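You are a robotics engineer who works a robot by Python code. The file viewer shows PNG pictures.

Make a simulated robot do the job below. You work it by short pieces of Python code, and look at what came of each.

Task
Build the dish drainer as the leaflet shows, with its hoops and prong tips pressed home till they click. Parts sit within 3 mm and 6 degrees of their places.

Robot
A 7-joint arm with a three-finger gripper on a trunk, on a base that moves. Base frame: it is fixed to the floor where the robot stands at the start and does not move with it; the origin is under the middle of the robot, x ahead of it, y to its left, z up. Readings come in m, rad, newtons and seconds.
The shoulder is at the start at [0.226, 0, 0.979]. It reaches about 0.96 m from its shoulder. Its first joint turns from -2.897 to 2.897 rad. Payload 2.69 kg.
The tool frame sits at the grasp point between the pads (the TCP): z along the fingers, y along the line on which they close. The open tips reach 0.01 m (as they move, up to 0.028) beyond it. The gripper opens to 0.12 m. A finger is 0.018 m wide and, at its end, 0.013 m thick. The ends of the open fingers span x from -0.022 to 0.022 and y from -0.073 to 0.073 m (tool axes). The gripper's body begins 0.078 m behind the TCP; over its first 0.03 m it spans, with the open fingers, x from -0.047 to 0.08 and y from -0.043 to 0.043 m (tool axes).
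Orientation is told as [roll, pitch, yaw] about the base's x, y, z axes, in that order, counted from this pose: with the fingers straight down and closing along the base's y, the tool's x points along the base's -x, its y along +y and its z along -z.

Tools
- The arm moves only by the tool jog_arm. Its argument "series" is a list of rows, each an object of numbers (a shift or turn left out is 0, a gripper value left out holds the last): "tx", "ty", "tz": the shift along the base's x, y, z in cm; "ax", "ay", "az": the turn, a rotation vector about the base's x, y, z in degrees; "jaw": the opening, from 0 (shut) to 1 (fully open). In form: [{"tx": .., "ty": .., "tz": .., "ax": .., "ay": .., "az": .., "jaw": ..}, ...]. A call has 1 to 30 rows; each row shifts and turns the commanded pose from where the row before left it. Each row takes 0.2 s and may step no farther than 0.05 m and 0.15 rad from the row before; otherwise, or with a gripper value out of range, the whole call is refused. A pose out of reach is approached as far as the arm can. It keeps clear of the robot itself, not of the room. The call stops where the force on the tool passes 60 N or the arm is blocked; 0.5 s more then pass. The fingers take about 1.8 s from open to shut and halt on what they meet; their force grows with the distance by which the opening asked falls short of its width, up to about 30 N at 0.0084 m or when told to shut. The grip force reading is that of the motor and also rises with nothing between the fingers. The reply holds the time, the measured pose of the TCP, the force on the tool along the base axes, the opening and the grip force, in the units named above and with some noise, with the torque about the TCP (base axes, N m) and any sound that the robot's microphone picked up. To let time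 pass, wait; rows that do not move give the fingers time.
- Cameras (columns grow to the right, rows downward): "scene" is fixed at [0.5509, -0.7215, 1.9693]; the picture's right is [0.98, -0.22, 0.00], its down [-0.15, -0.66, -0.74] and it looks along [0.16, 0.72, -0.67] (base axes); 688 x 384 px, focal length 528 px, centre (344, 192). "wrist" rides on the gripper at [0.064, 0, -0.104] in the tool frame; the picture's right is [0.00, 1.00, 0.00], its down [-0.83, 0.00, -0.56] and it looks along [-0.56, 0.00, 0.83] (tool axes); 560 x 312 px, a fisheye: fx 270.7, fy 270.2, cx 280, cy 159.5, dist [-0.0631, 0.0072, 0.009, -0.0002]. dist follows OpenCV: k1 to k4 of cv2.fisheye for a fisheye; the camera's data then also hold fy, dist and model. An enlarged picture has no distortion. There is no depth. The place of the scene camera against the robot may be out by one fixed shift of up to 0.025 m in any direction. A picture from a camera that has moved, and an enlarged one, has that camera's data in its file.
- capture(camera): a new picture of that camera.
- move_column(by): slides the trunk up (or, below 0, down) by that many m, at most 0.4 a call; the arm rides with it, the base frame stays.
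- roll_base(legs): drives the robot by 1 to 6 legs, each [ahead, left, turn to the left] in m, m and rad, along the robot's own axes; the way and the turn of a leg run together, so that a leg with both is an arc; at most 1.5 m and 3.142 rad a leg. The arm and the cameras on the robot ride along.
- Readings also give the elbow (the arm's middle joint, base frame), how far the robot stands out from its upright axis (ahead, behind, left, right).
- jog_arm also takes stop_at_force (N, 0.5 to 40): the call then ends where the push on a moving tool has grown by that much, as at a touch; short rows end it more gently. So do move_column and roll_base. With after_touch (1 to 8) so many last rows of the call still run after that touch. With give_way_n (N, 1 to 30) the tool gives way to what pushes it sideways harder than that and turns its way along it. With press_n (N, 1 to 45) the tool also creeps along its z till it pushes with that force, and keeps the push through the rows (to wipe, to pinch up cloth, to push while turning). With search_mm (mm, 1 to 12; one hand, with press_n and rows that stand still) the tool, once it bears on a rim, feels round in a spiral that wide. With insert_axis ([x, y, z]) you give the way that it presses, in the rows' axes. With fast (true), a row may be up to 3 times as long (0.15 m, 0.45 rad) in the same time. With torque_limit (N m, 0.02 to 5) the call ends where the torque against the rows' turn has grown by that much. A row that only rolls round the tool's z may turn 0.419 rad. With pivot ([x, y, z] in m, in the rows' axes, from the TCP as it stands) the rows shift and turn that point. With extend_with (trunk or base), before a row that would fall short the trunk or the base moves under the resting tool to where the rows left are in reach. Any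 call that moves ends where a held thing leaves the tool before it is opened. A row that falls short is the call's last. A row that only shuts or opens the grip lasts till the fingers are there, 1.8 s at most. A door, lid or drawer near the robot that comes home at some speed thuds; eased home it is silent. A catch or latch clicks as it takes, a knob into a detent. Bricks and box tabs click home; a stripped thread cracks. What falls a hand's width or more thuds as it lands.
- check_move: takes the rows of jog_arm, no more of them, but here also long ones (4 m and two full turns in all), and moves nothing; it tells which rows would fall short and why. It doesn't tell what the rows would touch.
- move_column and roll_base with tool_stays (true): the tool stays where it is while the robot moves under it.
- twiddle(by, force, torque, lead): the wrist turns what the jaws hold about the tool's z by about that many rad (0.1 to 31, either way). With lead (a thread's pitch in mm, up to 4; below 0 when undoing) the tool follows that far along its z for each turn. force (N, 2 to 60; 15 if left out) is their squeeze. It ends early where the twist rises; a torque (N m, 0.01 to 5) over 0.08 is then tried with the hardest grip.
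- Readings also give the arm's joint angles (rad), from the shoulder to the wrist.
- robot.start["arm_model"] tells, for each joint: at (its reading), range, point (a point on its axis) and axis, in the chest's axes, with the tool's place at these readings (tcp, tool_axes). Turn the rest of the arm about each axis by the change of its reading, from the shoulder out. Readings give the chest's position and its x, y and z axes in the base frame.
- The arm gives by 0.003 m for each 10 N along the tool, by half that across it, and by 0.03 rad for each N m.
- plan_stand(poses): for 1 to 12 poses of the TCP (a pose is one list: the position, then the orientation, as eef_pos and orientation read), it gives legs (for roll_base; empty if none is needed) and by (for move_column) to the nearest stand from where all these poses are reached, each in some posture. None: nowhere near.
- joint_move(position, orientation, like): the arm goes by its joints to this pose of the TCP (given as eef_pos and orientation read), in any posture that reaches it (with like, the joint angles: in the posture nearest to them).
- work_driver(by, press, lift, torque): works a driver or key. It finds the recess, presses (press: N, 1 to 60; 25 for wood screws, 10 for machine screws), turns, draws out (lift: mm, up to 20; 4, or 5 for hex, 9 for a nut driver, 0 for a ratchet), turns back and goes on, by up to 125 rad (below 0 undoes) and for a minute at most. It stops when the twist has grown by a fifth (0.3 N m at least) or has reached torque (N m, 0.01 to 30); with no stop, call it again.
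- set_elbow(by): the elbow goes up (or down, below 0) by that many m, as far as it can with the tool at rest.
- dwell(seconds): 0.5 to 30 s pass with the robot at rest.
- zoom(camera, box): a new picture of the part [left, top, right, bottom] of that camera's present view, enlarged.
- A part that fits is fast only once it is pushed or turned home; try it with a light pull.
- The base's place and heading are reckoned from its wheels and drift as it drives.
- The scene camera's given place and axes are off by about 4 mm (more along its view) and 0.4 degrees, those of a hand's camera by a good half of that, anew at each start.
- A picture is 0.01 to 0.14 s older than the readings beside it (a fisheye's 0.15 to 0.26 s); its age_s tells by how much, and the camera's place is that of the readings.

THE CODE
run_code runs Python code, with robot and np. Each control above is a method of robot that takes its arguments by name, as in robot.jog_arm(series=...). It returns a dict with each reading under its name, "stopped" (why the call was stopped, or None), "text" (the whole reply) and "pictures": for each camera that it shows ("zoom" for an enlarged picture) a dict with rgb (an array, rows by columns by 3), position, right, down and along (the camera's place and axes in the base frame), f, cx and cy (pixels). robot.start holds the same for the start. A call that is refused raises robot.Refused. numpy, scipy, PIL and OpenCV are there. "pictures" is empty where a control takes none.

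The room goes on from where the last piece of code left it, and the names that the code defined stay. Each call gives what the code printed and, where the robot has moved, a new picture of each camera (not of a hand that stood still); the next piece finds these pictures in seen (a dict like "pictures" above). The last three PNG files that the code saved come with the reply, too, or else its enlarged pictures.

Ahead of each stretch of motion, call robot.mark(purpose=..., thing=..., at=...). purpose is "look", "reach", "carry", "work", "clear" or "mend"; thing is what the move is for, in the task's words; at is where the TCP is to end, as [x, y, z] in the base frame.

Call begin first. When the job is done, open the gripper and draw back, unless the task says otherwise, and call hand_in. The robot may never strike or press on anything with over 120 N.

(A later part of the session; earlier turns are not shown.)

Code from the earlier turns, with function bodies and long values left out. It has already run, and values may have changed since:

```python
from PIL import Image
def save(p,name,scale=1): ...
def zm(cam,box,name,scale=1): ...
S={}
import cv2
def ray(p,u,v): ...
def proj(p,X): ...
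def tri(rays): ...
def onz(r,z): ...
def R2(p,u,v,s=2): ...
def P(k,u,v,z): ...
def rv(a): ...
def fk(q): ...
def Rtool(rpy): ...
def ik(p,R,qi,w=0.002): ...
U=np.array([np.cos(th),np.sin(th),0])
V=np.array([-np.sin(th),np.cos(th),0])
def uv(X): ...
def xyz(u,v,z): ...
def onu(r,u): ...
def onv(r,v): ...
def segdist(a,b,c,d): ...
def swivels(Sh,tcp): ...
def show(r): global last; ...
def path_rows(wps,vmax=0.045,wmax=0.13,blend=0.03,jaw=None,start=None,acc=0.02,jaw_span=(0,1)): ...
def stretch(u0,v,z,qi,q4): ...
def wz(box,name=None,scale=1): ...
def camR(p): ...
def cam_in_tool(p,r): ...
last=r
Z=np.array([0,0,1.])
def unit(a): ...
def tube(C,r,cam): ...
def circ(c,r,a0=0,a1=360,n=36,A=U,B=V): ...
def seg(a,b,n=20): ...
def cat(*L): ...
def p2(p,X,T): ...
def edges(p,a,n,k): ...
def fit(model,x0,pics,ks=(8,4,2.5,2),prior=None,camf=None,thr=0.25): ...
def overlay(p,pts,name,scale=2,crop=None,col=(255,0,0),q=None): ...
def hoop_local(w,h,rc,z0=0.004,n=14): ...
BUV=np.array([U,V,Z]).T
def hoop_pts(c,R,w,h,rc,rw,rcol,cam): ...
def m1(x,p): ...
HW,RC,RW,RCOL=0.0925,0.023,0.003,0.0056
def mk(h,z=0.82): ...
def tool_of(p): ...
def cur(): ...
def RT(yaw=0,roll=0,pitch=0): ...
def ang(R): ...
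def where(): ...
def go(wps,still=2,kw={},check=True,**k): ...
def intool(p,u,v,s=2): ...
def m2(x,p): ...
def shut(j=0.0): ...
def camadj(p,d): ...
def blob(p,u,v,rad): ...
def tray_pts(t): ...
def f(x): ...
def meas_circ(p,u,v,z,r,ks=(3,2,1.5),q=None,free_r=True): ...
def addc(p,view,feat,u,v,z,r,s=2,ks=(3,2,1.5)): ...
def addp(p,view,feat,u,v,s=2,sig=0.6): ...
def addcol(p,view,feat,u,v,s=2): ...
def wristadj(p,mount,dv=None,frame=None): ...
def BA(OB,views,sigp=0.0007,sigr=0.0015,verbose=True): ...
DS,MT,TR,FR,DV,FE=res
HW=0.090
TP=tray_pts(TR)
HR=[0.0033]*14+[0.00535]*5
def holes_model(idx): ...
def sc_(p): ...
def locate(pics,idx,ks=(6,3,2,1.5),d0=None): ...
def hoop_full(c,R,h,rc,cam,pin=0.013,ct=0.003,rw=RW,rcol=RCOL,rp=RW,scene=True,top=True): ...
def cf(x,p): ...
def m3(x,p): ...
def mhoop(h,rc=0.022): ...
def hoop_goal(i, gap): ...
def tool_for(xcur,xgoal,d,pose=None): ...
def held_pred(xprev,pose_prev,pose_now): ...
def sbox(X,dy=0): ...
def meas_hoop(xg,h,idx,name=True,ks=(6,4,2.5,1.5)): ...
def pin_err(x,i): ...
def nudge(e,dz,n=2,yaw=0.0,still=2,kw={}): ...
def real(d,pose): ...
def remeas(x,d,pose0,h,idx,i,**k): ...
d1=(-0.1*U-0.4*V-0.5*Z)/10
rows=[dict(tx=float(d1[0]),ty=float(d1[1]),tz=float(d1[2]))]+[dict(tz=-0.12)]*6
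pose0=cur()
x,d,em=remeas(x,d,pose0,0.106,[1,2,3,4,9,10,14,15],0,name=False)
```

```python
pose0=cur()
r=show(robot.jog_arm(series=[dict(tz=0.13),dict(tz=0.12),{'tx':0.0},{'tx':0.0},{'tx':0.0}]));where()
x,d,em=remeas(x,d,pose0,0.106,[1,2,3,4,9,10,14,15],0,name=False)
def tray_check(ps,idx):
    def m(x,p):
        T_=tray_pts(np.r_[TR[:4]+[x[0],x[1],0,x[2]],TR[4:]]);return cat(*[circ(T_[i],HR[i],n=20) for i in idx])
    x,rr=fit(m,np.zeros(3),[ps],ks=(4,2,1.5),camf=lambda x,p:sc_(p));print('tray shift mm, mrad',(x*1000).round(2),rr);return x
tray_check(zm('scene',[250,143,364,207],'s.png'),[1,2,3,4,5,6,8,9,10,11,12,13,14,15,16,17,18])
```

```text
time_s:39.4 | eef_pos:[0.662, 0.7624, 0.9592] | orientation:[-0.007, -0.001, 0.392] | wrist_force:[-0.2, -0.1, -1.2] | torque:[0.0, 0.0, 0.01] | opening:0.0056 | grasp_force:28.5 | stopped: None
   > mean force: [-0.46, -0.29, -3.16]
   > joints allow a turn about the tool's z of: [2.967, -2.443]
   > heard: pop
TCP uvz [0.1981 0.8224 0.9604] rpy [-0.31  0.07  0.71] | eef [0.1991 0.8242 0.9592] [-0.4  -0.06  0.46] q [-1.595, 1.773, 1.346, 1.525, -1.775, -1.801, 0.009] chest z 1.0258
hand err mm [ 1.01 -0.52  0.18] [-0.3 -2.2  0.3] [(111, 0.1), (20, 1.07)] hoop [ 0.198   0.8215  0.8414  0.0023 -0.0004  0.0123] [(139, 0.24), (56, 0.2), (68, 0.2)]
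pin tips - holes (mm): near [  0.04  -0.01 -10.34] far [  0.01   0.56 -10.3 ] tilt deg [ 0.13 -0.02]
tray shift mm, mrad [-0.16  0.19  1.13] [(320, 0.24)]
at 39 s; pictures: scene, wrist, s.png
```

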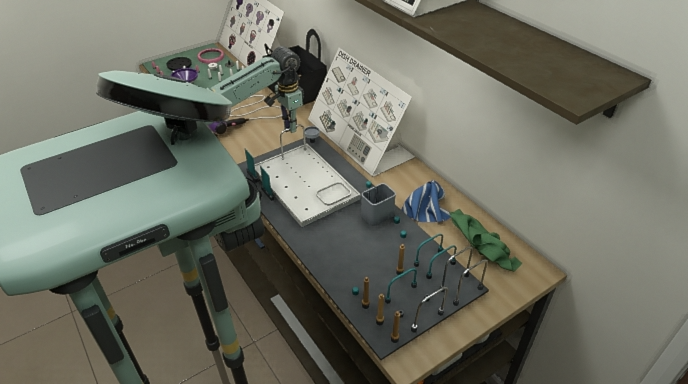

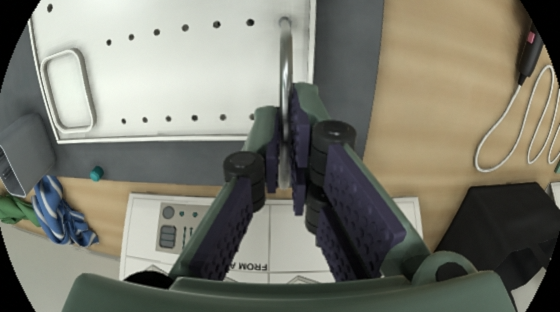

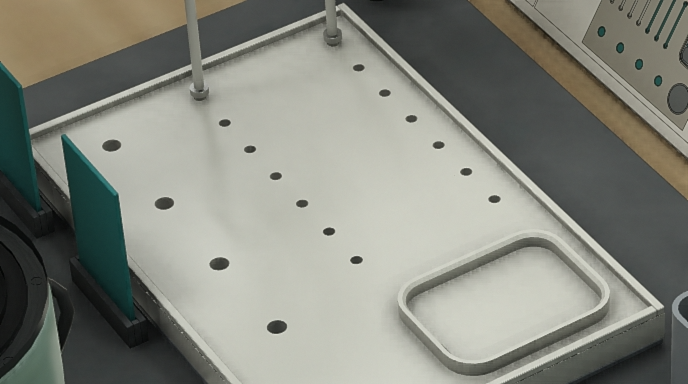

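```python
robot.mark(purpose='mend',thing='first steel hoop',at=xyz(0.198,0.821,0.956).tolist())
pose0=cur()
r=show(robot.jog_arm(series=[dict(tz=0.6),dict(tz=0.65),{'tx':0.0},{'tx':0.0}]));where()
x,d,em=remeas(x,d,pose0,0.106,[1,2,3,4,9,10,14,15],0,name=False)
pose0=cur()
r=show(robot.jog_arm(series=[dict(tz=-0.15)]*3+[dict(tz=-0.25)]*3+[dict(tz=-0.1)]*6,stop_at_force=4));where()
x,d,em=remeas(x,d,pose0,0.106,[1,2,3,4,9,10,14,15],0,name=False)
```

```text
time_s:40.3 | eef_pos:[0.661, 0.7618, 0.9738] | orientation:[-0.007, 0.001, 0.392] | wrist_force:[-0.3, 0.3, -0.4] | torque:[0.0, -0.03, -0.02] | opening:0.0056 | grasp_force:29.0 | stopped: None
   > mean force: [-0.32, 0.03, -0.38]
   > joints allow a turn about the tool's z of: [2.967, -2.269]
TCP uvz [0.1992 0.8237 0.9718] rpy [-0.34 -0.    0.74] | eef [0.1979 0.8241 0.9738] [-0.4   0.06  0.46] q [-1.59, 1.787, 1.328, 1.51, -1.785, -1.82, 0.012] chest z 1.0258
hand err mm [-1.13 -1.48  0.78] [-1.7 -0.5  0.2] [(123, 0.09), (20, 0.97)] hoop [0.197  0.8215 0.8534 0.0003 0.0015 0.0097] [(158, 0.19), (62, 0.16), (69, 0.18)]
pin tips - holes (mm): near [-1.    0.07  1.78] far [-1.03  0.41  1.65] tilt deg [0.01 0.09]
time_s:43.2 | eef_pos:[0.6614, 0.7612, 0.9575] | orientation:[-0.007, -0.001, 0.392] | wrist_force:[-0.5, -1.3, -2.1] | torque:[0.04, -0.02, -0.01] | opening:0.0056 | grasp_force:29.1 | stopped: stopped in row 12: the force on the tool changed by as much as was asked; the commanded pose now lies on the row's line, as far along as the tool got
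   > joints allow a turn about the tool's z of: [2.967, -2.618]
   > heard: snap
   > stopped in row 12: the force on the tool changed by as much as was asked; the commanded pose now lies on the row's line, as far along as the tool got
TCP uvz [0.1989 0.8228 0.9559] rpy [-0.38 -0.04  0.79] | eef [0.1981 0.8234 0.9575] [-0.4  -0.06  0.46] q [-1.599, 1.777, 1.354, 1.529, -1.78, -1.791, 0.009] chest z 1.0242
hand err mm [ 0.11 -0.65  0.84] [-0.6  0.2 -1.2] [(110, 0.09), (20, 1.08)] hoop [ 0.1979  0.8216  0.838   0.0008 -0.0004  0.0129] [(136, 0.22), (58, 0.31), (68, 0.21)]
pin tips - holes (mm): near [ -0.08  -0.03 -13.71] far [ -0.11   0.59 -13.67] tilt deg [ 0.05 -0.02]
at 43 s; pictures: scene, wrist, s.png
```

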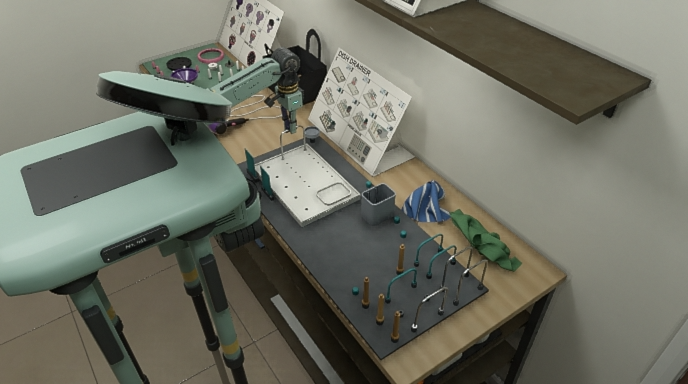

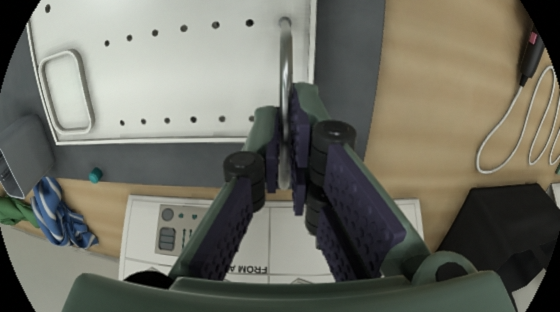

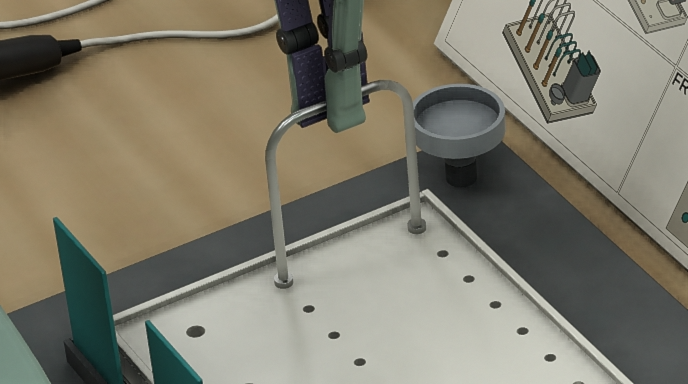

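```python
r=show(robot.dwell(seconds=0.6))
def tray_check(ps,idx):
    def m(x,p):
        T_=tray_pts(np.r_[TR[:4]+[x[0],x[1],0,x[2]],TR[4:]]);return cat(*[circ(T_[i],HR[i]-0.0001,n=20) for i in idx])
    x,rr=fit(m,np.zeros(3),[ps],ks=(4,2,1.5),camf=lambda x,p:sc_(p));print('tray shift mm, mrad',(x*1000).round(2),rr);return x
idx=[1,2,3,4,5,6,8,9,10,11,12,13,14,15,16]
tray_check(S['trayA'],idx)
tray_check(zm('scene',[235,125,349,189],'s.png',2),idx)
```

```text
time_s:43.8 | eef_pos:[0.6614, 0.7612, 0.9576] | orientation:[-0.007, -0.001, 0.392] | wrist_force:[-0.3, -1.8, -2.0] | torque:[-0.01, -0.03, -0.02] | opening:0.0056 | grasp_force:28.6 | stopped: None
   > mean force: [-0.91, -1.68, -1.94]
tray shift mm, mrad [0.   0.   0.02] [(300, 0.12)]
tray shift mm, mrad [-0.15  0.19  1.14] [(300, 0.12)]
at 44 s; pictures: scene, wrist, s.png
```

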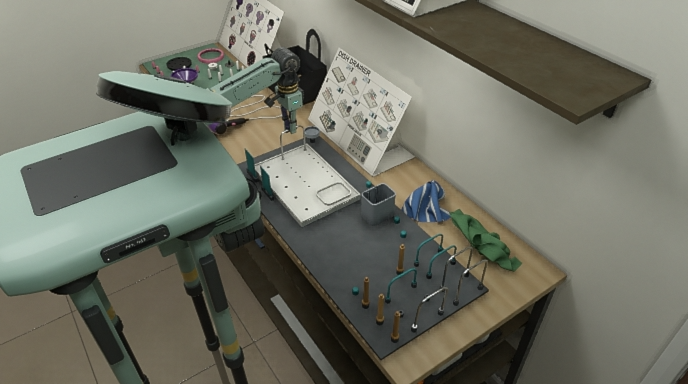

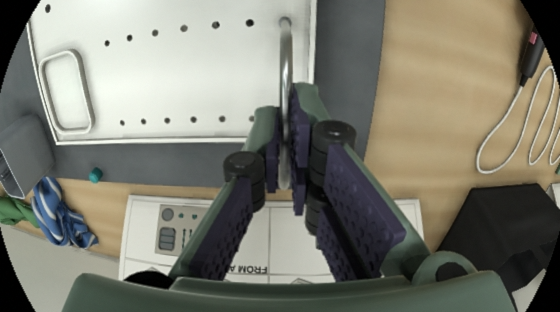

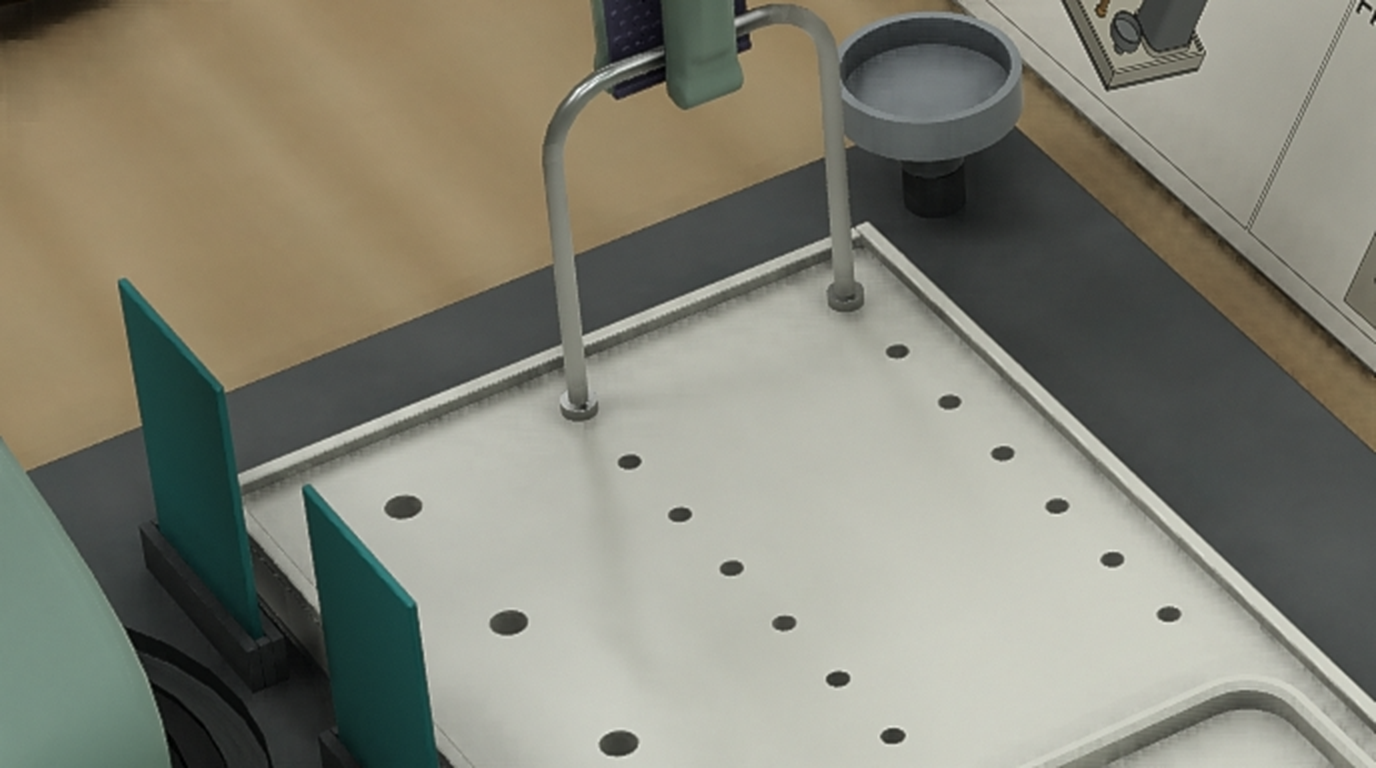

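```python
def update_tray(idx,box=[250,143,364,207]):
    global TR,TP
    xx=tray_check(zm('scene',box,'s.png'),idx);TR=TR.copy();TR[[0,1,3]]+=xx;TP=tray_pts(TR)
update_tray([1,2,3,4,5,6,8,9,10,11,12,13,14,15,16,17])
STAND={k:(uv(FE[k+'n'])+uv(FE[k+'f']))/2 for k in ('s1','s2','t1','t2','t3')}
STAND['s4']=(STAND['s2']+STAND['t2'])/2
print(STAND)
def go2(wps,pre=[],post=[],still=2,kw={},**k):
    rows=pre+path_rows(wps,**k)+post+[{'tx':0.0}]*still
    while len(rows)>30:
        raise RuntimeError('too many rows %d'%len(rows))
    cm=robot.check_move(series=rows)['text']
    if 'every row is in reach' not in cm: print(cm);raise RuntimeError('reach')
    r=show(robot.jog_arm(series=rows,**kw));where();return r
def release(thing,jaw,up=0.03):
    t,R=cur();robot.mark(purpose='clear',thing=thing,at=(t+Z*up).tolist())
    return show(robot.jog_arm(series=[{'jaw':jaw}]))
def look_stand(k,h):
    pw=wz([200,0,360,200]);c=STAND[k]
    best=None
    for roll in (-0.055,0,0.055):
        m=lambda x,p: hoop_pts(xyz(x[0],x[1],0.83),BUV@rv([x[2],0,x[3]]),HW,h,0.022,RW,0.0055,np.array(p['position']))
        x,rr=fit(m,[c[0],c[1],roll,0.006],[pw],ks=(6,4,2.5,2),camf=lambda x,p:wristadj(p,MT))
        if best is None or rr[0][1]<best[1][0][1]: best=(x,rr)
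    x,rr=best;q=wristadj(pw,MT);overlay(pw,m(x,q)[0],'z1.png',1.6,q=q)
    t=uv(tool_of(pw)[0]);print('feet - TCP mm',((x[:2]-t[:2])*1000).round(1),'lean',np.degrees(x[2]).round(1),'yaw',np.degrees(x[3]).round(2),rr);return x
release('first steel hoop',0.14)
c=STAND['s1'];a=uv(cur()[0])
robot.mark(purpose='reach',thing='second steel hoop',at=xyz(c[0],c[1],0.9515).tolist())
r=go2([(xyz(a[0],a[1],1.005),None),(xyz(c[0],c[1],1.005),RT(0.33)),(xyz(c[0],c[1],0.9515),RT(0.33))],blend=[0.03,0.025],acc=0.014,jaw=0.22,jaw_span=(0.3,1))
look_stand('s1',0.106)
```

```text
tray shift mm, mrad [-0.15  0.19  1.07] [(320, 0.11)]
{'s1': array([0.1453, 0.0419, 0.83  ]), 's2': array([0.2893, 0.0436, 0.83  ]), 't1': array([0.1447, 0.1509, 0.83  ]), 't2': array([0.2888, 0.1517, 0.83  ]), 't3': array([0.2885, 0.2057, 0.83  ]), 's4': array([0.289 , 0.0977, 0.83  ])}
time_s:44.3 | eef_pos:[0.662, 0.7623, 0.955] | orientation:[-0.007, -0.001, 0.392] | wrist_force:[0.3, -0.5, 0.2] | torque:[-0.03, -0.01, 0.0] | opening:0.0169 | grasp_force:0.0 | stopped: None
   > mean force: [0.43, -0.78, -0.92]
   > joints allow a turn about the tool's z of: [2.967, -2.618]
time_s:49.5 | eef_pos:[0.9042, 0.0158, 0.9508] | orientation:[0.001, 0.002, 0.387] | wrist_force:[-0.6, -0.5, -0.6] | torque:[-0.02, -0.03, 0.03] | opening:0.026 | grasp_force:0.0 | stopped: None
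   > mean force: [0.17, -0.4, -0.09]
   > joints allow a turn about the tool's z of: [4.712, -1.396]
TCP uvz [0.1445 0.0396 0.9509] rpy [-0.02 -0.    0.31] | eef [0.1439 0.0413 0.9508] [0.06 0.11 0.17] q [-0.01, 1.895, 1.443, 1.682, -1.911, -1.655, -1.714] chest z 1.0256
feet - TCP mm [0.4 1.8] lean 0.6 yaw -0.13 [(102, 0.61)]
at 50 s; pictures: scene, wrist, s.png, z1.png
```

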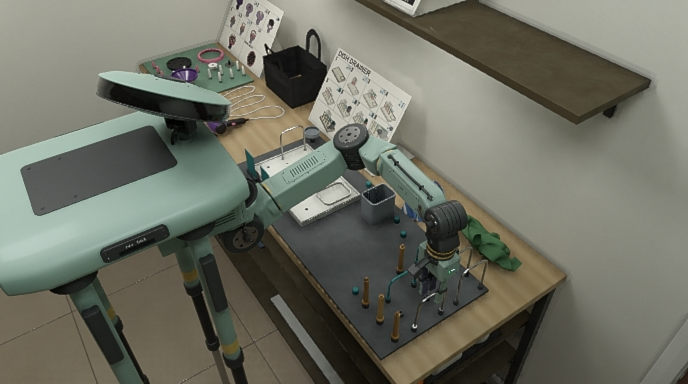

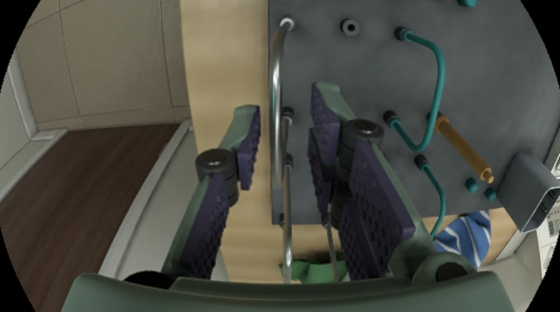

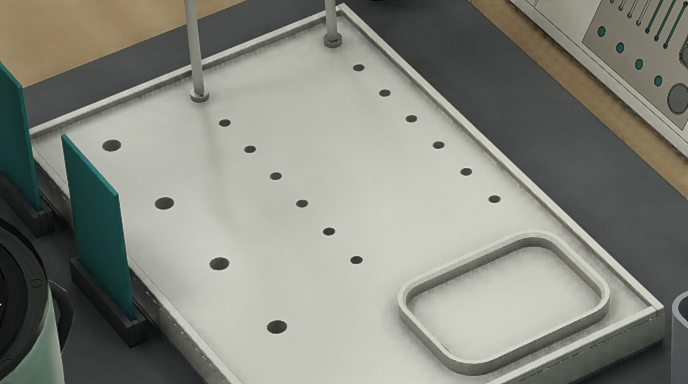

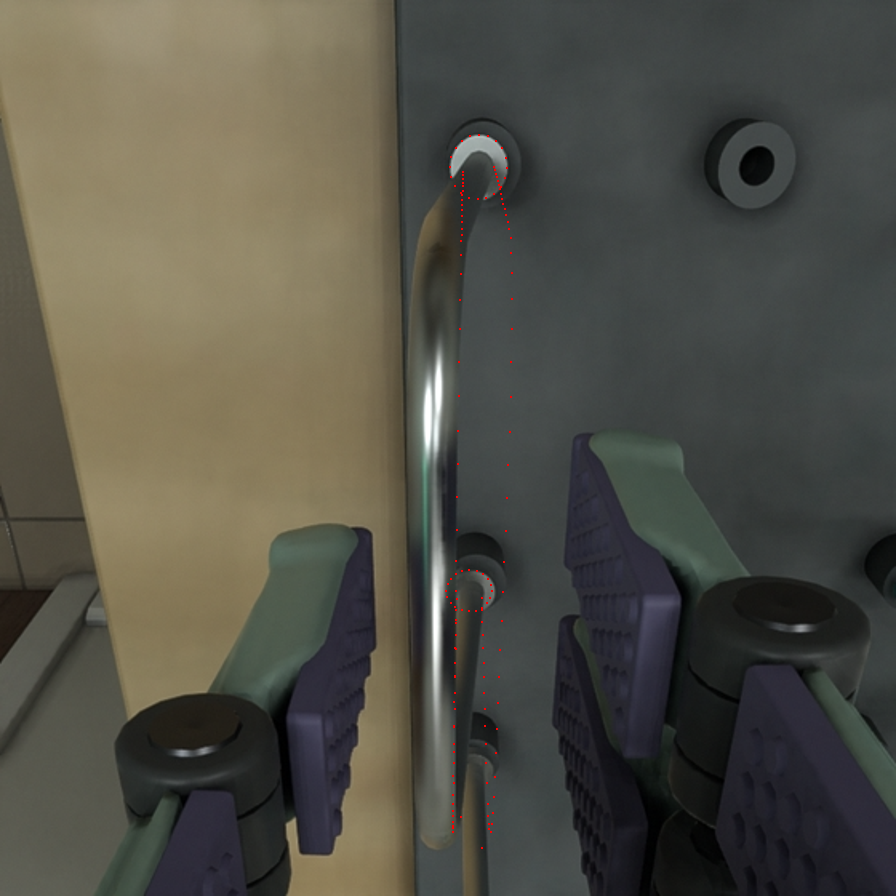

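```python
def grip(shift=(0,0),j=0.0):
    rows=[]
    if np.hypot(*shift)>0.7:
        dd=(shift[0]*U+shift[1]*V)/10;rows.append(dict(tx=float(dd[0]),ty=float(dd[1]),jaw=j))
    r=show(robot.jog_arm(series=rows+[{'jaw':j},{'tx':0.0},{'tx':0.0}]));where();return r
def in_hand_hoop(h):
    pn=wz([245,0,325,110]);t,R=tool_of(pn);a=uv(t);mh=mhoop(h)
    m=lambda x,p: mh([x[0],x[1],0.83,x[2],0,x[3]],p)
    x,rr=fit(m,[a[0],a[1],0,np.radians(ang(R)[2])-0.003],[pn],ks=(16,10,6,3,2),camf=lambda x,p:wristadj(p,MT),prior=np.array([0.01,0.01,0.05,0.01]))
    q=wristadj(pn,MT);overlay(pn,m(x,q)[0],'z3.png',1,q=q)
    print('in hand: feet - TCP mm',((x[:2]-a[:2])*1000).round(1),'roll',np.degrees(x[2]).round(2),'yaw',np.degrees(x[3]).round(2),rr)
    return np.array([x[0],x[1],0.83,x[2],0,x[3]]),(t,R)
def vis(i): return [j for j in range(i+1,min(i+5,7))]+[j for j in range(i+9,min(i+12,14))]+[j for j in range(14,19) if abs((TP[j]-TP[i])@V)<0.12]
def meas_hoop(xg,h,idx,name=True,ks=(6,4,2.5,1.5)):
    pw=wz([165,0,405,110]);pn=wz([245,0,325,90]);ps=robot.zoom(camera='scene',box=sbox(xyz(*xg[:3])+Z*h*0.4))['pictures']['zoom']
    d,rr=locate([pw],idx,ks=(7,4,2,1.5))
    cf=lambda x,p: sc_(p) if p['f']>3000 else wristadj(p,MT,d)
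    x0=np.array(xg,float);x0[:3]+=BUV.T@(d[:3]+np.cross(d[3:],xyz(*xg[:3])-tool_of(pw)[0]))
    m=mhoop(h)
    x,r2=fit(m,x0,[ps,pn,pw],ks=ks,camf=cf,prior=np.r_[[0.01]*3,[0.05]*3])
    print('hand err mm',(BUV.T@d[:3]*1000).round(2),(BUV.T@d[3:]*1000).round(1),rr,'hoop',x,r2)
    if name:
        hm=holes_model(idx)(0,0)[0]
        q=cf(x,ps);c=proj(q,xyz(*x[:3])+Z*h*0.4);A=overlay(ps,np.r_[m(x,q)[0],hm],None,2.2,(c[0]-130,max(c[1]-140,0),c[0]+130,min(c[1]+160,384)),q=q)
        q=cf(x,pw);B=overlay(pw,np.r_[m(x,q)[0],hm],None,1.4,(0,0,560,470),q=q)
        side([A,B],'z1.png')
    return x,d,(pw,pn,ps)
def side(L,name):
    im=Image.new('RGB',(sum(a.width for a in L),max(a.height for a in L)));o=0
    for a in L: im.paste(a,(o,0));o+=a.width
    im.save(name)
def remeas(x,d,pose0,h,idx,i,**k):
    p1=cur();xg=held_pred(x,real(d,pose0),p1)
    x,d,pics=meas_hoop(xg,h,idx,ks=(5,3,2,1.5),**k);e=pin_err(x,i);return x,d,(e[0]+e[1])/2
def carry_hoop(x,pose0,i,h,thing,zc,via=[]):
    t1,R1=tool_for(x,hoop_goal(i,0.010),np.zeros(6),pose0);a=uv(pose0[0]);b=uv(t1)
    robot.mark(purpose='carry',thing=thing,at=(t1-Z*0.024).tolist())
    wps=[(xyz(a[0],a[1],via[0][2] if via else zc),None)]+[(xyz(*w_),None) for w_ in via[1:]]+[(xyz(b[0],0.55,zc),R1),(t1+Z*0.04,R1),(t1,R1)]
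    go2(wps,blend=[0.035]*max(len(via),1)+[0.06,0.028],acc=0.014,still=3)
    xg=held_pred(x,pose0,cur())
    x,d,pics=meas_hoop(xg,h,vis(i));e=pin_err(x,i);return x,d,(e[0]+e[1])/2
grip((0.4,2.0))
x,pose0=in_hand_hoop(0.106)
assert 0.004<last['opening']<0.007
x,d,em=carry_hoop(x,pose0,1,0.106,'second steel hoop',1.08)
```

```text
time_s:50.4 | eef_pos:[0.9056, 0.0179, 0.951] | orientation:[0.001, 0.001, 0.387] | wrist_force:[0.9, 1.0, -0.3] | torque:[0.01, -0.03, 0.01] | opening:0.0053 | grasp_force:28.7 | stopped: None
   > mean force: [-0.03, 0.25, -0.19]
   > joints allow a turn about the tool's z of: [4.712, -1.396]
TCP uvz [0.1462 0.0424 0.9507] rpy [0.11 0.06 0.23] | eef [0.146  0.0427 0.951 ] [0.06 0.06 0.17] q [-0.016, 1.895, 1.443, 1.686, -1.909, -1.655, -1.712] chest z 1.0256
in hand: feet - TCP mm [-0.9  1.9] roll 1.41 yaw 0.16 [(72, 0.15)]
time_s:55.9 | eef_pos:[0.671, 0.736, 0.984] | orientation:[-0.024, 0.0, 0.388] | wrist_force:[-0.3, -0.5, 0.0] | torque:[-0.01, -0.02, 0.02] | opening:0.0053 | grasp_force:28.5 | stopped: None
   > mean force: [0.11, -0.21, -0.88]
   > joints allow a turn about the tool's z of: [2.967, -1.047]
TCP uvz [0.199  0.7964 0.9838] rpy [-1.27  0.07  0.4 ] | eef [0.1975 0.7964 0.984 ] [-1.38  0.    0.23] q [-1.606, 1.864, 1.358, 1.562, -1.892, -1.777, -0.031] chest z 1.0256
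hand err mm [-0.84 -1.48  0.09] [-2.1 -1.6  1.7] [(193, 0.09)] hoop [ 0.1974  0.7927  0.8636 -0.0113  0.0003  0.0049] [(148, 0.23), (63, 0.23), (72, 0.19)]
pin tips - holes (mm): near [-0.63  0.08 11.91] far [-0.66 -0.12 11.88] tilt deg [-0.64  0.02]
at 56 s; pictures: scene, wrist, z3.png, z1.png
```

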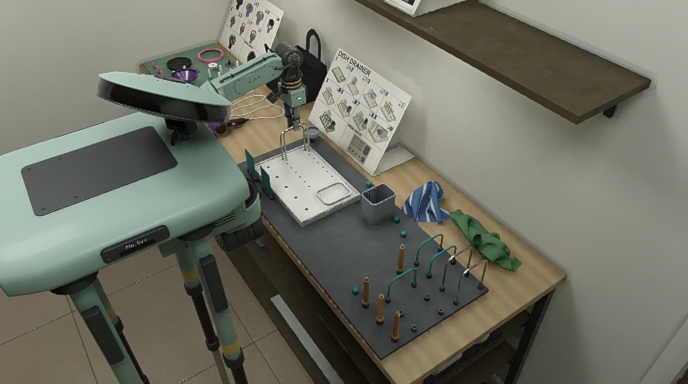

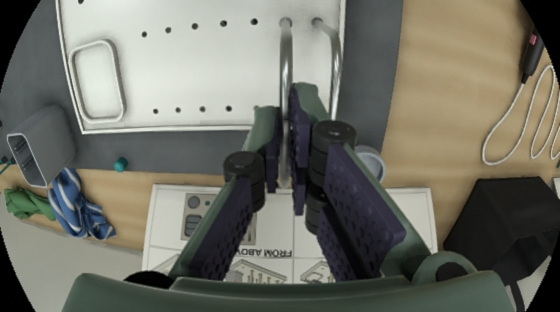

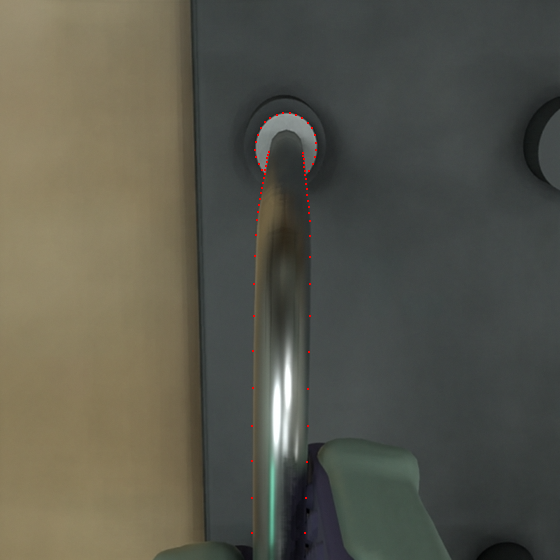

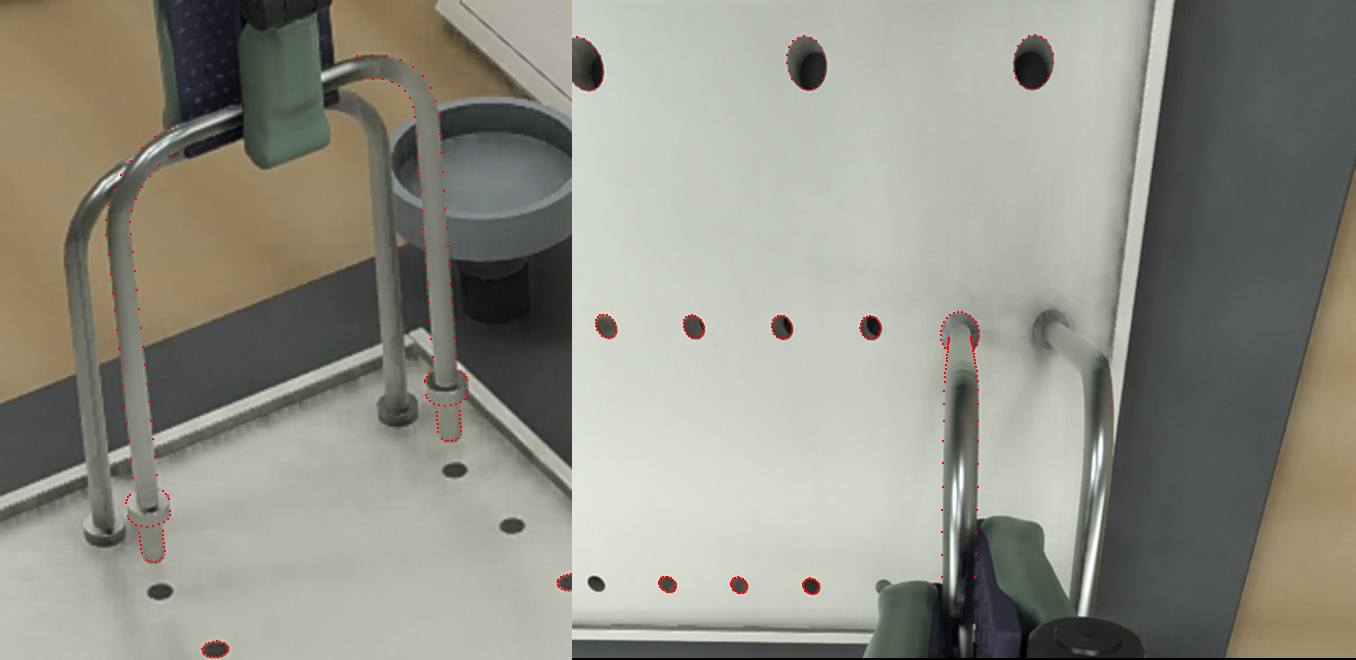

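```python
def step_to(x,g,d,n=3,still=3,mintilt=0.3,minyaw=0.2,tipoff=0.018):
    g=np.array(g,float)
    for j in (3,4):
        if abs(np.degrees(x[j]))<mintilt: g[j]=x[j]
    if abs(np.degrees(x[5]-g[5]))<minyaw: g[5]=x[5]
    g[:2]+=(rv(g[3:6])@[0,0,tipoff])[:2]
    pose=cur();t1,R1=tool_for(x,g,d,pose)
    dd=(t1-pose[0])*100/n;a=np.degrees(cv2.Rodrigues(R1@pose[1].T)[0].ravel())/n
    rows=[dict(tx=float(dd[0]),ty=float(dd[1]),tz=float(dd[2]),ax=float(a[0]),ay=float(a[1]),az=float(a[2]))]*n+[{'tx':0.0}]*still
    show(robot.jog_arm(series=rows));return pose
def insert_rows(em,total,gain=1.0,fast=0.25):
    d1=(-em[0]*gain*U-em[1]*gain*V-0.5*Z)/10
    rows=[dict(tx=float(d1[0]),ty=float(d1[1]),tz=float(d1[2]))];s=0.5
    while s<total:
        dep=s-em[2];st_=1.2 if (dep<2.5 or dep>9) else fast*10
        rows.append(dict(tz=-st_/10));s+=st_
    return rows
def heard(r): return [l for l in r['text'].split('\n') if l.startswith('heard')]
pose0=step_to(x,hoop_goal(1,0.003),d)
x,d,em=remeas(x,d,pose0,0.106,vis(1),1,name=False)
if np.hypot(*em[:2])<1.6:
    robot.mark(purpose='work',thing='second steel hoop',at=(cur()[0]-Z*(em[2]+14)/1000).tolist())
    pose0=cur()
    r=show(robot.jog_arm(series=insert_rows(em,em[2]+14+5),stop_at_force=5));where()
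    x,d,em=remeas(x,d,pose0,0.106,vis(1),1)
```

```text
time_s:57.2 | eef_pos:[0.6732, 0.7351, 0.9749] | orientation:[-0.011, 0.004, 0.387] | wrist_force:[-0.3, 0.2, -0.6] | torque:[-0.02, -0.02, 0.0] | opening:0.0053 | grasp_force:28.6 | stopped: None
   > mean force: [-0.03, -0.09, -1.01]
   > joints allow a turn about the tool's z of: [2.967, -1.222]
hand err mm [-0.26 -1.33 -0.26] [-1.  -0.5  0.7] [(186, 0.09)] hoop [0.1983 0.7925 0.8543 0.0016 0.0037 0.0023] [(155, 0.23), (61, 0.26), (67, 0.18)]
pin tips - holes (mm): near [0.23 0.21 2.73] far [ 0.2  -0.21  2.39] tilt deg [0.09 0.21]
time_s:60.6 | eef_pos:[0.6719, 0.7353, 0.9573] | orientation:[-0.011, 0.002, 0.387] | wrist_force:[-1.0, 1.5, 1.1] | torque:[0.02, -0.07, 0.01] | opening:0.0053 | grasp_force:28.4 | stopped: stopped in row 14: the force on the tool changed by as much as was asked; the commanded pose now lies on the row's line, as far along as the tool got
   > joints allow a turn about the tool's z of: [2.967, -1.571]
   > heard: snap
   > stopped in row 14: the force on the tool changed by as much as was asked; the commanded pose now lies on the row's line, as far along as the tool got
TCP uvz [0.1994 0.7938 0.9578] rpy [-0.52  0.03  0.49] | eef [0.1981 0.7954 0.9573] [-0.63  0.11  0.17] q [-1.613, 1.827, 1.381, 1.607, -1.848, -1.747, -0.056] chest z 1.0256
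hand err mm [-0.73 -0.5   0.39] [-2.4 -0.4  0.9] [(161, 0.1)] hoop [ 0.1981  0.7926  0.8379  0.0017 -0.0009  0.0053] [(128, 0.23), (62, 0.25), (67, 0.28)]
pin tips - holes (mm): near [  0.07   0.19 -13.88] far [  0.04   0.03 -13.8 ] tilt deg [ 0.1  -0.05]
at 61 s; pictures: scene, wrist, z1.png
```

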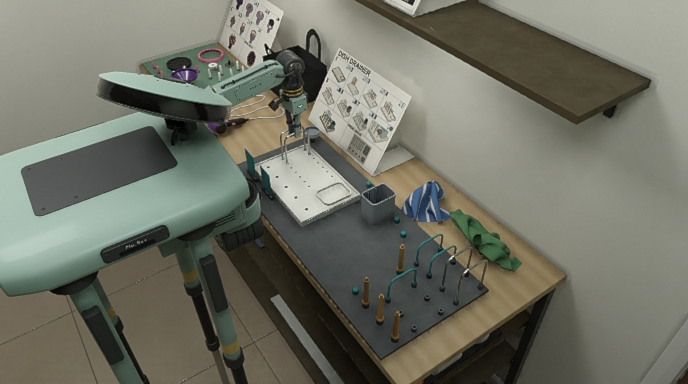

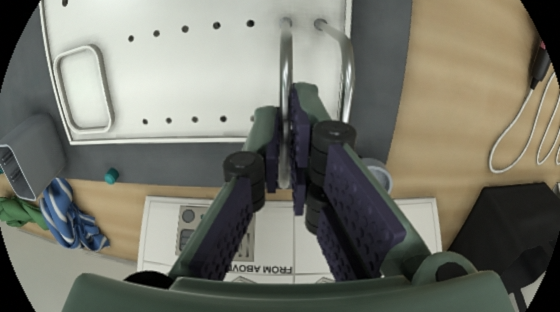

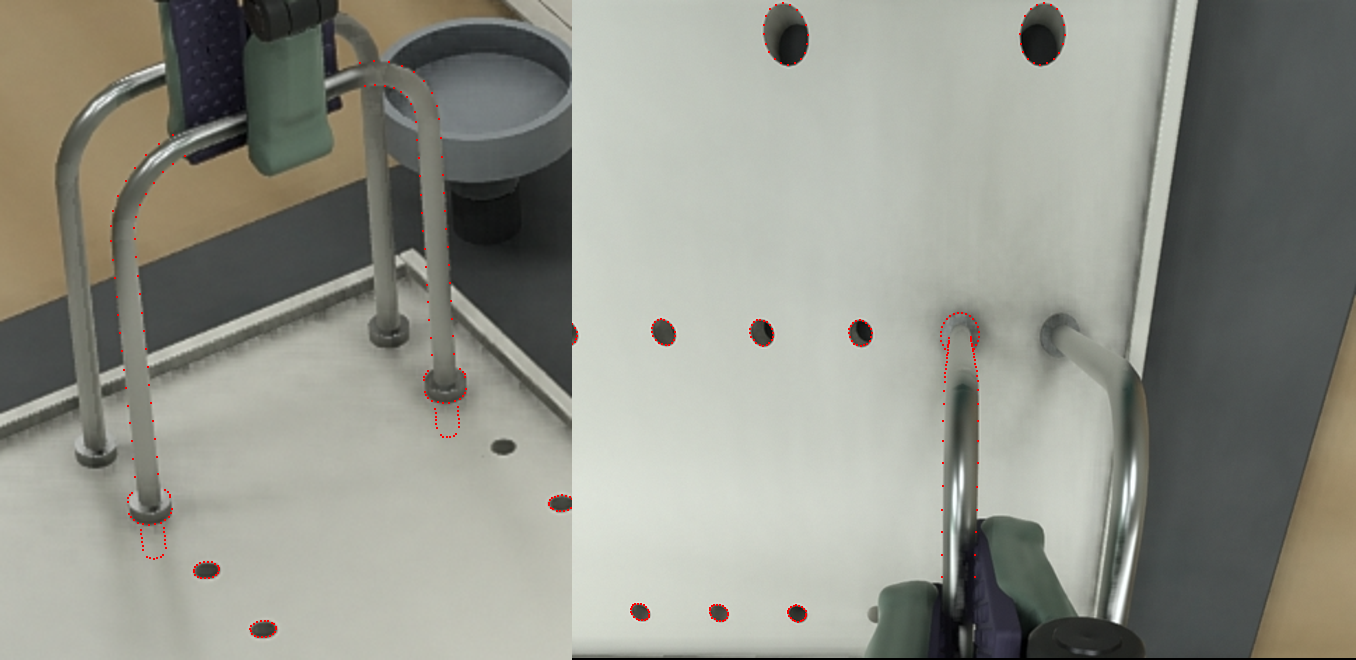

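```python
def light_pull(target=-1.8):
    f0=last['wrist_force'][2]
    if f0<target+0.2: print('already under a pull of',f0);return True
    r=show(robot.jog_arm(series=[dict(tz=0.04)]*int(np.clip((f0-target)*1.3+4,5,20)),stop_at_force=float(np.clip(f0-target,1.5,15))))
    return not any('pop' in h for h in heard(r))
pose0=cur();ok=light_pull();x,d,em=remeas(x,d,pose0,0.106,vis(1),1,name=False);print(ok)
```

```text
time_s:61.7 | eef_pos:[0.6719, 0.7353, 0.9574] | orientation:[-0.01, 0.002, 0.387] | wrist_force:[0.6, 3.9, 1.0] | torque:[0.07, -0.05, -0.02] | opening:0.0053 | grasp_force:28.8 | stopped: stopped in row 3: the force on the tool changed by as much as was asked; the commanded pose now lies on the row's line, as far along as the tool got
   > joints allow a turn about the tool's z of: [2.967, -1.571]
   > stopped in row 3: the force on the tool changed by as much as was asked; the commanded pose now lies on the row's line, as far along as the tool got
hand err mm [-0.55 -0.46  0.35] [-2.5  0.1  0.9] [(160, 0.11)] hoop [ 0.1981  0.7926  0.8379  0.0021 -0.0015  0.0056] [(130, 0.23), (61, 0.25), (68, 0.29)]
pin tips - holes (mm): near [  0.07   0.21 -13.88] far [  0.05   0.08 -13.75] tilt deg [ 0.12 -0.08]
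True
at 62 s; pictures: scene, wrist, 205_zoom.png, 206_zoom.png, 207_zoom.png
```

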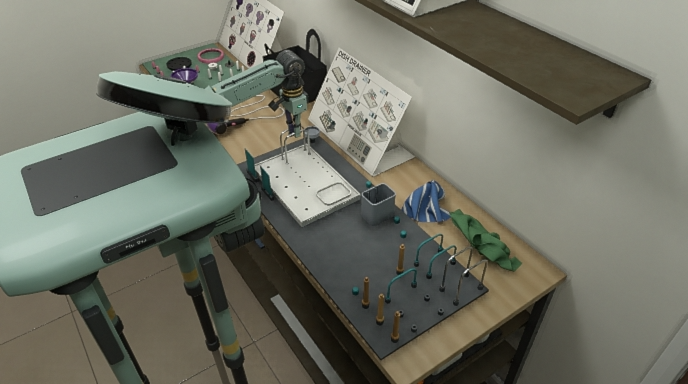

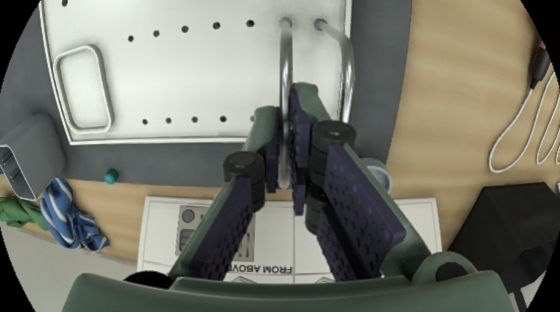

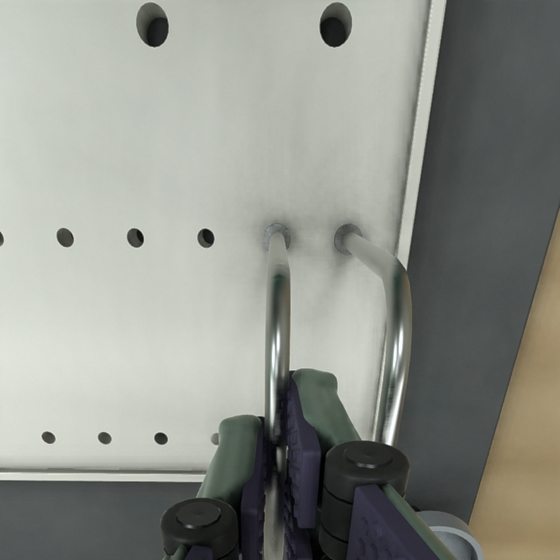

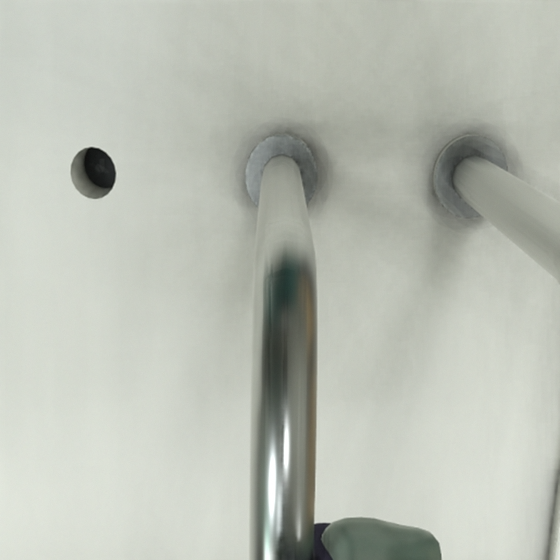

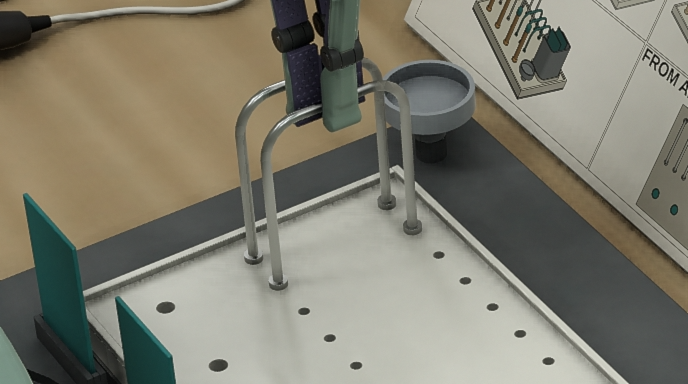

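```python
def meanf(r):
    import re
    m=re.search(r'mean force: \[(.*?)\]',r['text']);return np.array(eval(m.group(1))) if m else np.array(r['wrist_force'])
def light_pull(target=-1.9):
    f=meanf(last)
    if f[2]<target+0.3: print('already under a pull of',f);return True
    dz=(f[2]-target)*0.04;lat=f[:2]*0.015*(np.hypot(*f[:2])>1.5)
    r=show(robot.jog_arm(series=[dict(tx=float(lat[0]),ty=float(lat[1]),tz=float(dz))]+[{'tx':0.0}]*3))
    return not any('pop' in h for h in heard(r))
def look_stand(k,h):
    pw=wz([200,0,360,200]);c=STAND[k];q=wristadj(pw,MT);t=uv(tool_of(pw)[0])
    m=lambda x,p: circ(xyz(x[0]-HW/2,x[1],0.83),0.0055,50,310,30)
    x,rr=fit(m,c[:2],[pw],ks=(8,5,3,2),camf=lambda x,p:q)
    overlay(pw,m(x,q)[0],'z1.png',1,q=q)
    e=(x[:2]+[0,0.00027]-t[:2])*1000;print('feet - TCP mm',e.round(1),rr);return e
def to_stand(k,thing,h,zc=1.005):
    c=STAND[k];a=uv(cur()[0]);zg=0.9515-0.106+h
    robot.mark(purpose='reach',thing=thing,at=xyz(c[0],c[1],zg).tolist())
    go2([(xyz(a[0],a[1],zc),None),(xyz(c[0],c[1],zc),RT(0.33)),(xyz(c[0],c[1],zg),RT(0.33))],blend=[0.03,0.025],acc=0.014,jaw=0.22,jaw_span=(0.3,1))
    return look_stand(k,h)
ok=light_pull();print(ok)
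if ok:
    release('second steel hoop',0.13)
    e=to_stand('s4','third steel hoop',0.106)
```

```text
time_s:62.6 | eef_pos:[0.6718, 0.7354, 0.9575] | orientation:[-0.011, 0.002, 0.387] | wrist_force:[-1.8, 0.2, -5.1] | torque:[0.02, -0.08, 0.01] | opening:0.0053 | grasp_force:28.6 | stopped: None
   > mean force: [-0.79, 0.58, -4.92]
   > joints allow a turn about the tool's z of: [2.967, -1.571]
True
time_s:63.8 | eef_pos:[0.6719, 0.7355, 0.9574] | orientation:[-0.011, 0.002, 0.387] | wrist_force:[-0.2, -0.8, -0.1] | torque:[0.05, -0.01, 0.01] | opening:0.0158 | grasp_force:0.0 | stopped: None
   > mean force: [-0.06, -0.26, -0.14]
   > joints allow a turn about the tool's z of: [2.967, -1.571]
time_s:68.5 | eef_pos:[1.0177, 0.1228, 0.9516] | orientation:[-0.006, 0.004, 0.388] | wrist_force:[0.1, 0.5, 0.4] | torque:[0.01, -0.03, 0.04] | opening:0.0262 | grasp_force:0.1 | stopped: None
   > mean force: [-0.08, -0.1, -0.32]
   > joints allow a turn about the tool's z of: [4.363, -1.745]
TCP uvz [0.2903 0.0968 0.9522] rpy [-0.21  0.22  0.61] | eef [0.2893 0.098  0.9516] [-0.34  0.23  0.23] q [-0.113, 1.881, 1.506, 1.391, -1.873, -1.682, -1.318] chest z 1.0252
feet - TCP mm [-1.2  1.9] [(29, 0.03)]
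at 69 s; pictures: scene, wrist, z1.png
```

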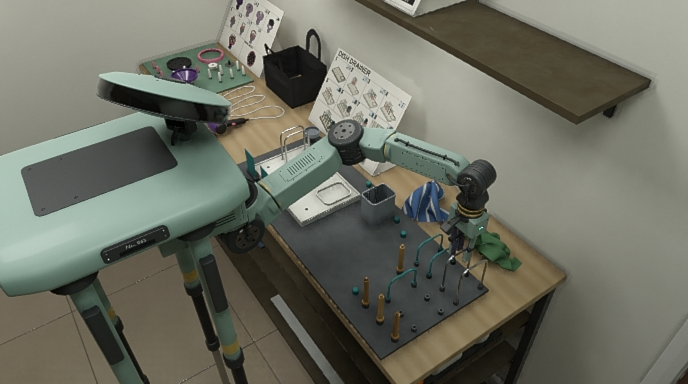

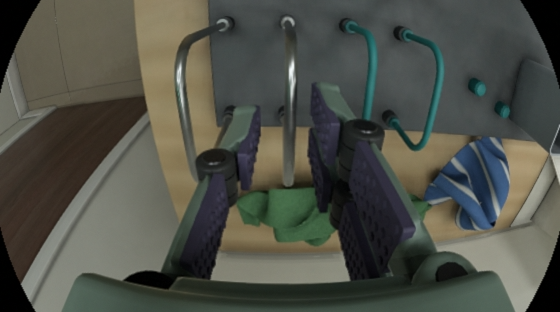

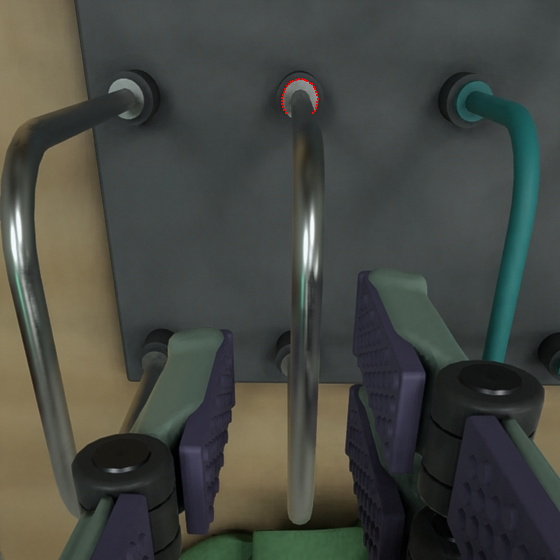

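```python
def light_pull(target=-2.5):
    f=meanf(last)
    if f[2]<target+0.6: print('already under a pull of',f);return True
    dz=(f[2]-target)*0.025;lat=f[:2]*0.015*(np.hypot(*f[:2])>1.5)
    r=show(robot.jog_arm(series=[dict(tx=float(lat[0]),ty=float(lat[1]),tz=float(dz))]+[{'tx':0.0}]*3))
    return not any('pop' in h for h in heard(r))
def seat_hoop(x,d,em,i,h,thing):
    pose0=step_to(x,hoop_goal(i,0.003),d)
    x,d,em=remeas(x,d,pose0,h,vis(i),i,name=False)
    if np.hypot(*em[:2])>1.6 or em[2]<0.5: return x,d,em,False
    robot.mark(purpose='work',thing=thing,at=(cur()[0]-Z*(em[2]+14)/1000).tolist())
    pose0=cur()
    r=show(robot.jog_arm(series=insert_rows(em,em[2]+14+5),stop_at_force=5))
    x,d,em=remeas(x,d,pose0,h,vis(i),i)
    return x,d,em,any('snap' in s for s in heard(r))
update_tray([2,3,4,5,6,9,10,11,12,13,17,18]) if False else None
grip(e)
x,pose0=in_hand_hoop(0.106)
assert 0.004<last['opening']<0.007
x,d,em=carry_hoop(x,pose0,2,0.106,'third steel hoop',1.08,via=[(0,0,1.02),(0.21,0.105,1.08)])
xx=tray_check(robot.zoom(camera='scene',box=[250,143,364,207])['pictures']['zoom'],[3,4,5,6,10,11,12,13,14,15,16,17])
if np.abs(xx).max()<0.0004 and np.hypot(*em[:2])<3 and em[2]>6:
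    x,d,em,sn=seat_hoop(x,d,em,2,0.106,'third steel hoop');print('snapped',sn)
```

```text
time_s:69.6 | eef_pos:[1.0152, 0.1248, 0.9524] | orientation:[-0.006, 0.004, 0.388] | wrist_force:[1.1, -0.2, -0.2] | torque:[-0.02, -0.03, 0.01] | opening:0.0059 | grasp_force:29.6 | stopped: None
   > mean force: [0.33, 0.02, 0.12]
   > joints allow a turn about the tool's z of: [4.363, -1.745]
TCP uvz [0.2882 0.0988 0.9521] rpy [-0.24  0.17  0.56] | eef [0.2877 0.1008 0.9524] [-0.34  0.23  0.23] q [-0.122, 1.881, 1.503, 1.403, -1.873, -1.682, -1.323] chest z 1.0252
in hand: feet - TCP mm [ 0.1 -0.5] roll 0.04 yaw 0.6 [(68, 0.21)]
time_s:74.7 | eef_pos:[0.681, 0.7101, 0.9856] | orientation:[-0.001, -0.003, 0.379] | wrist_force:[0.2, 0.0, -1.8] | torque:[0.01, 0.04, 0.04] | opening:0.0059 | grasp_force:29.0 | stopped: None
   > mean force: [-0.13, 0.04, -1.07]
   > joints allow a turn about the tool's z of: [3.142, -1.396]
TCP uvz [0.1977 0.7666 0.9837] rpy [-0.15 -0.02  0.06] | eef [0.1971 0.7686 0.9856] [-0.06 -0.17 -0.28] q [-1.6, 1.824, 1.297, 1.656, -1.857, -1.812, -0.127] chest z 1.0245
hand err mm [-0.4  -0.37  0.79] [-1.5 -1.2  0.5] [(200, 0.08)] hoop [ 0.1979  0.7653  0.8629 -0.0025 -0.0033 -0.0038] [(146, 0.22), (61, 0.23), (72, 0.21)]
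pin tips - holes (mm): near [-0.25  2.16 10.99] far [-0.28  1.19 11.29] tilt deg [-0.14 -0.19]
tray shift mm, mrad [-0.04 -0.04  0.06] [(240, 0.1)]
time_s:76.0 | eef_pos:[0.6824, 0.7074, 0.9764] | orientation:[-0.003, 0.0, 0.389] | wrist_force:[-0.4, 0.3, -0.6] | torque:[-0.02, -0.01, 0.03] | opening:0.0059 | grasp_force:28.9 | stopped: None
   > mean force: [0.14, -0.11, -0.65]
   > joints allow a turn about the tool's z of: [3.142, -1.396]
hand err mm [ 2.04 -0.08 -0.79] [-2.7 -1.   0.1] [(200, 0.09)] hoop [ 0.198   0.7629  0.855  -0.0022 -0.0031  0.0038] [(159, 0.24), (62, 0.31), (67, 0.17)]
pin tips - holes (mm): near [-0.14 -0.56  3.09] far [-0.17 -0.85  3.36] tilt deg [-0.13 -0.18]
time_s:79.7 | eef_pos:[0.6818, 0.7068, 0.9593] | orientation:[-0.001, -0.001, 0.389] | wrist_force:[-0.1, 3.3, -1.8] | torque:[0.02, 0.0, 0.01] | opening:0.0059 | grasp_force:28.7 | stopped: stopped in row 16: the force on the tool changed by as much as was asked; the commanded pose now lies on the row's line, as far along as the tool got
   > joints allow a turn about the tool's z of: [3.142, -1.745]
   > heard: snap
   > stopped in row 16: the force on the tool changed by as much as was asked; the commanded pose now lies on the row's line, as far along as the tool got
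hand err mm [ 0.03 -1.26  0.18] [-1.6 -0.2 -1.4] [(180, 0.1)] hoop [ 0.1982  0.7637  0.838   0.0012 -0.0006  0.0075] [(135, 0.23), (59, 0.28), (67, 0.27)]
pin tips - holes (mm): near [ -0.04   0.11 -13.78] far [ -0.07   0.16 -13.73] tilt deg [ 0.07 -0.03]
snapped True
at 80 s; pictures: scene, wrist, z3.png, z1.png
```

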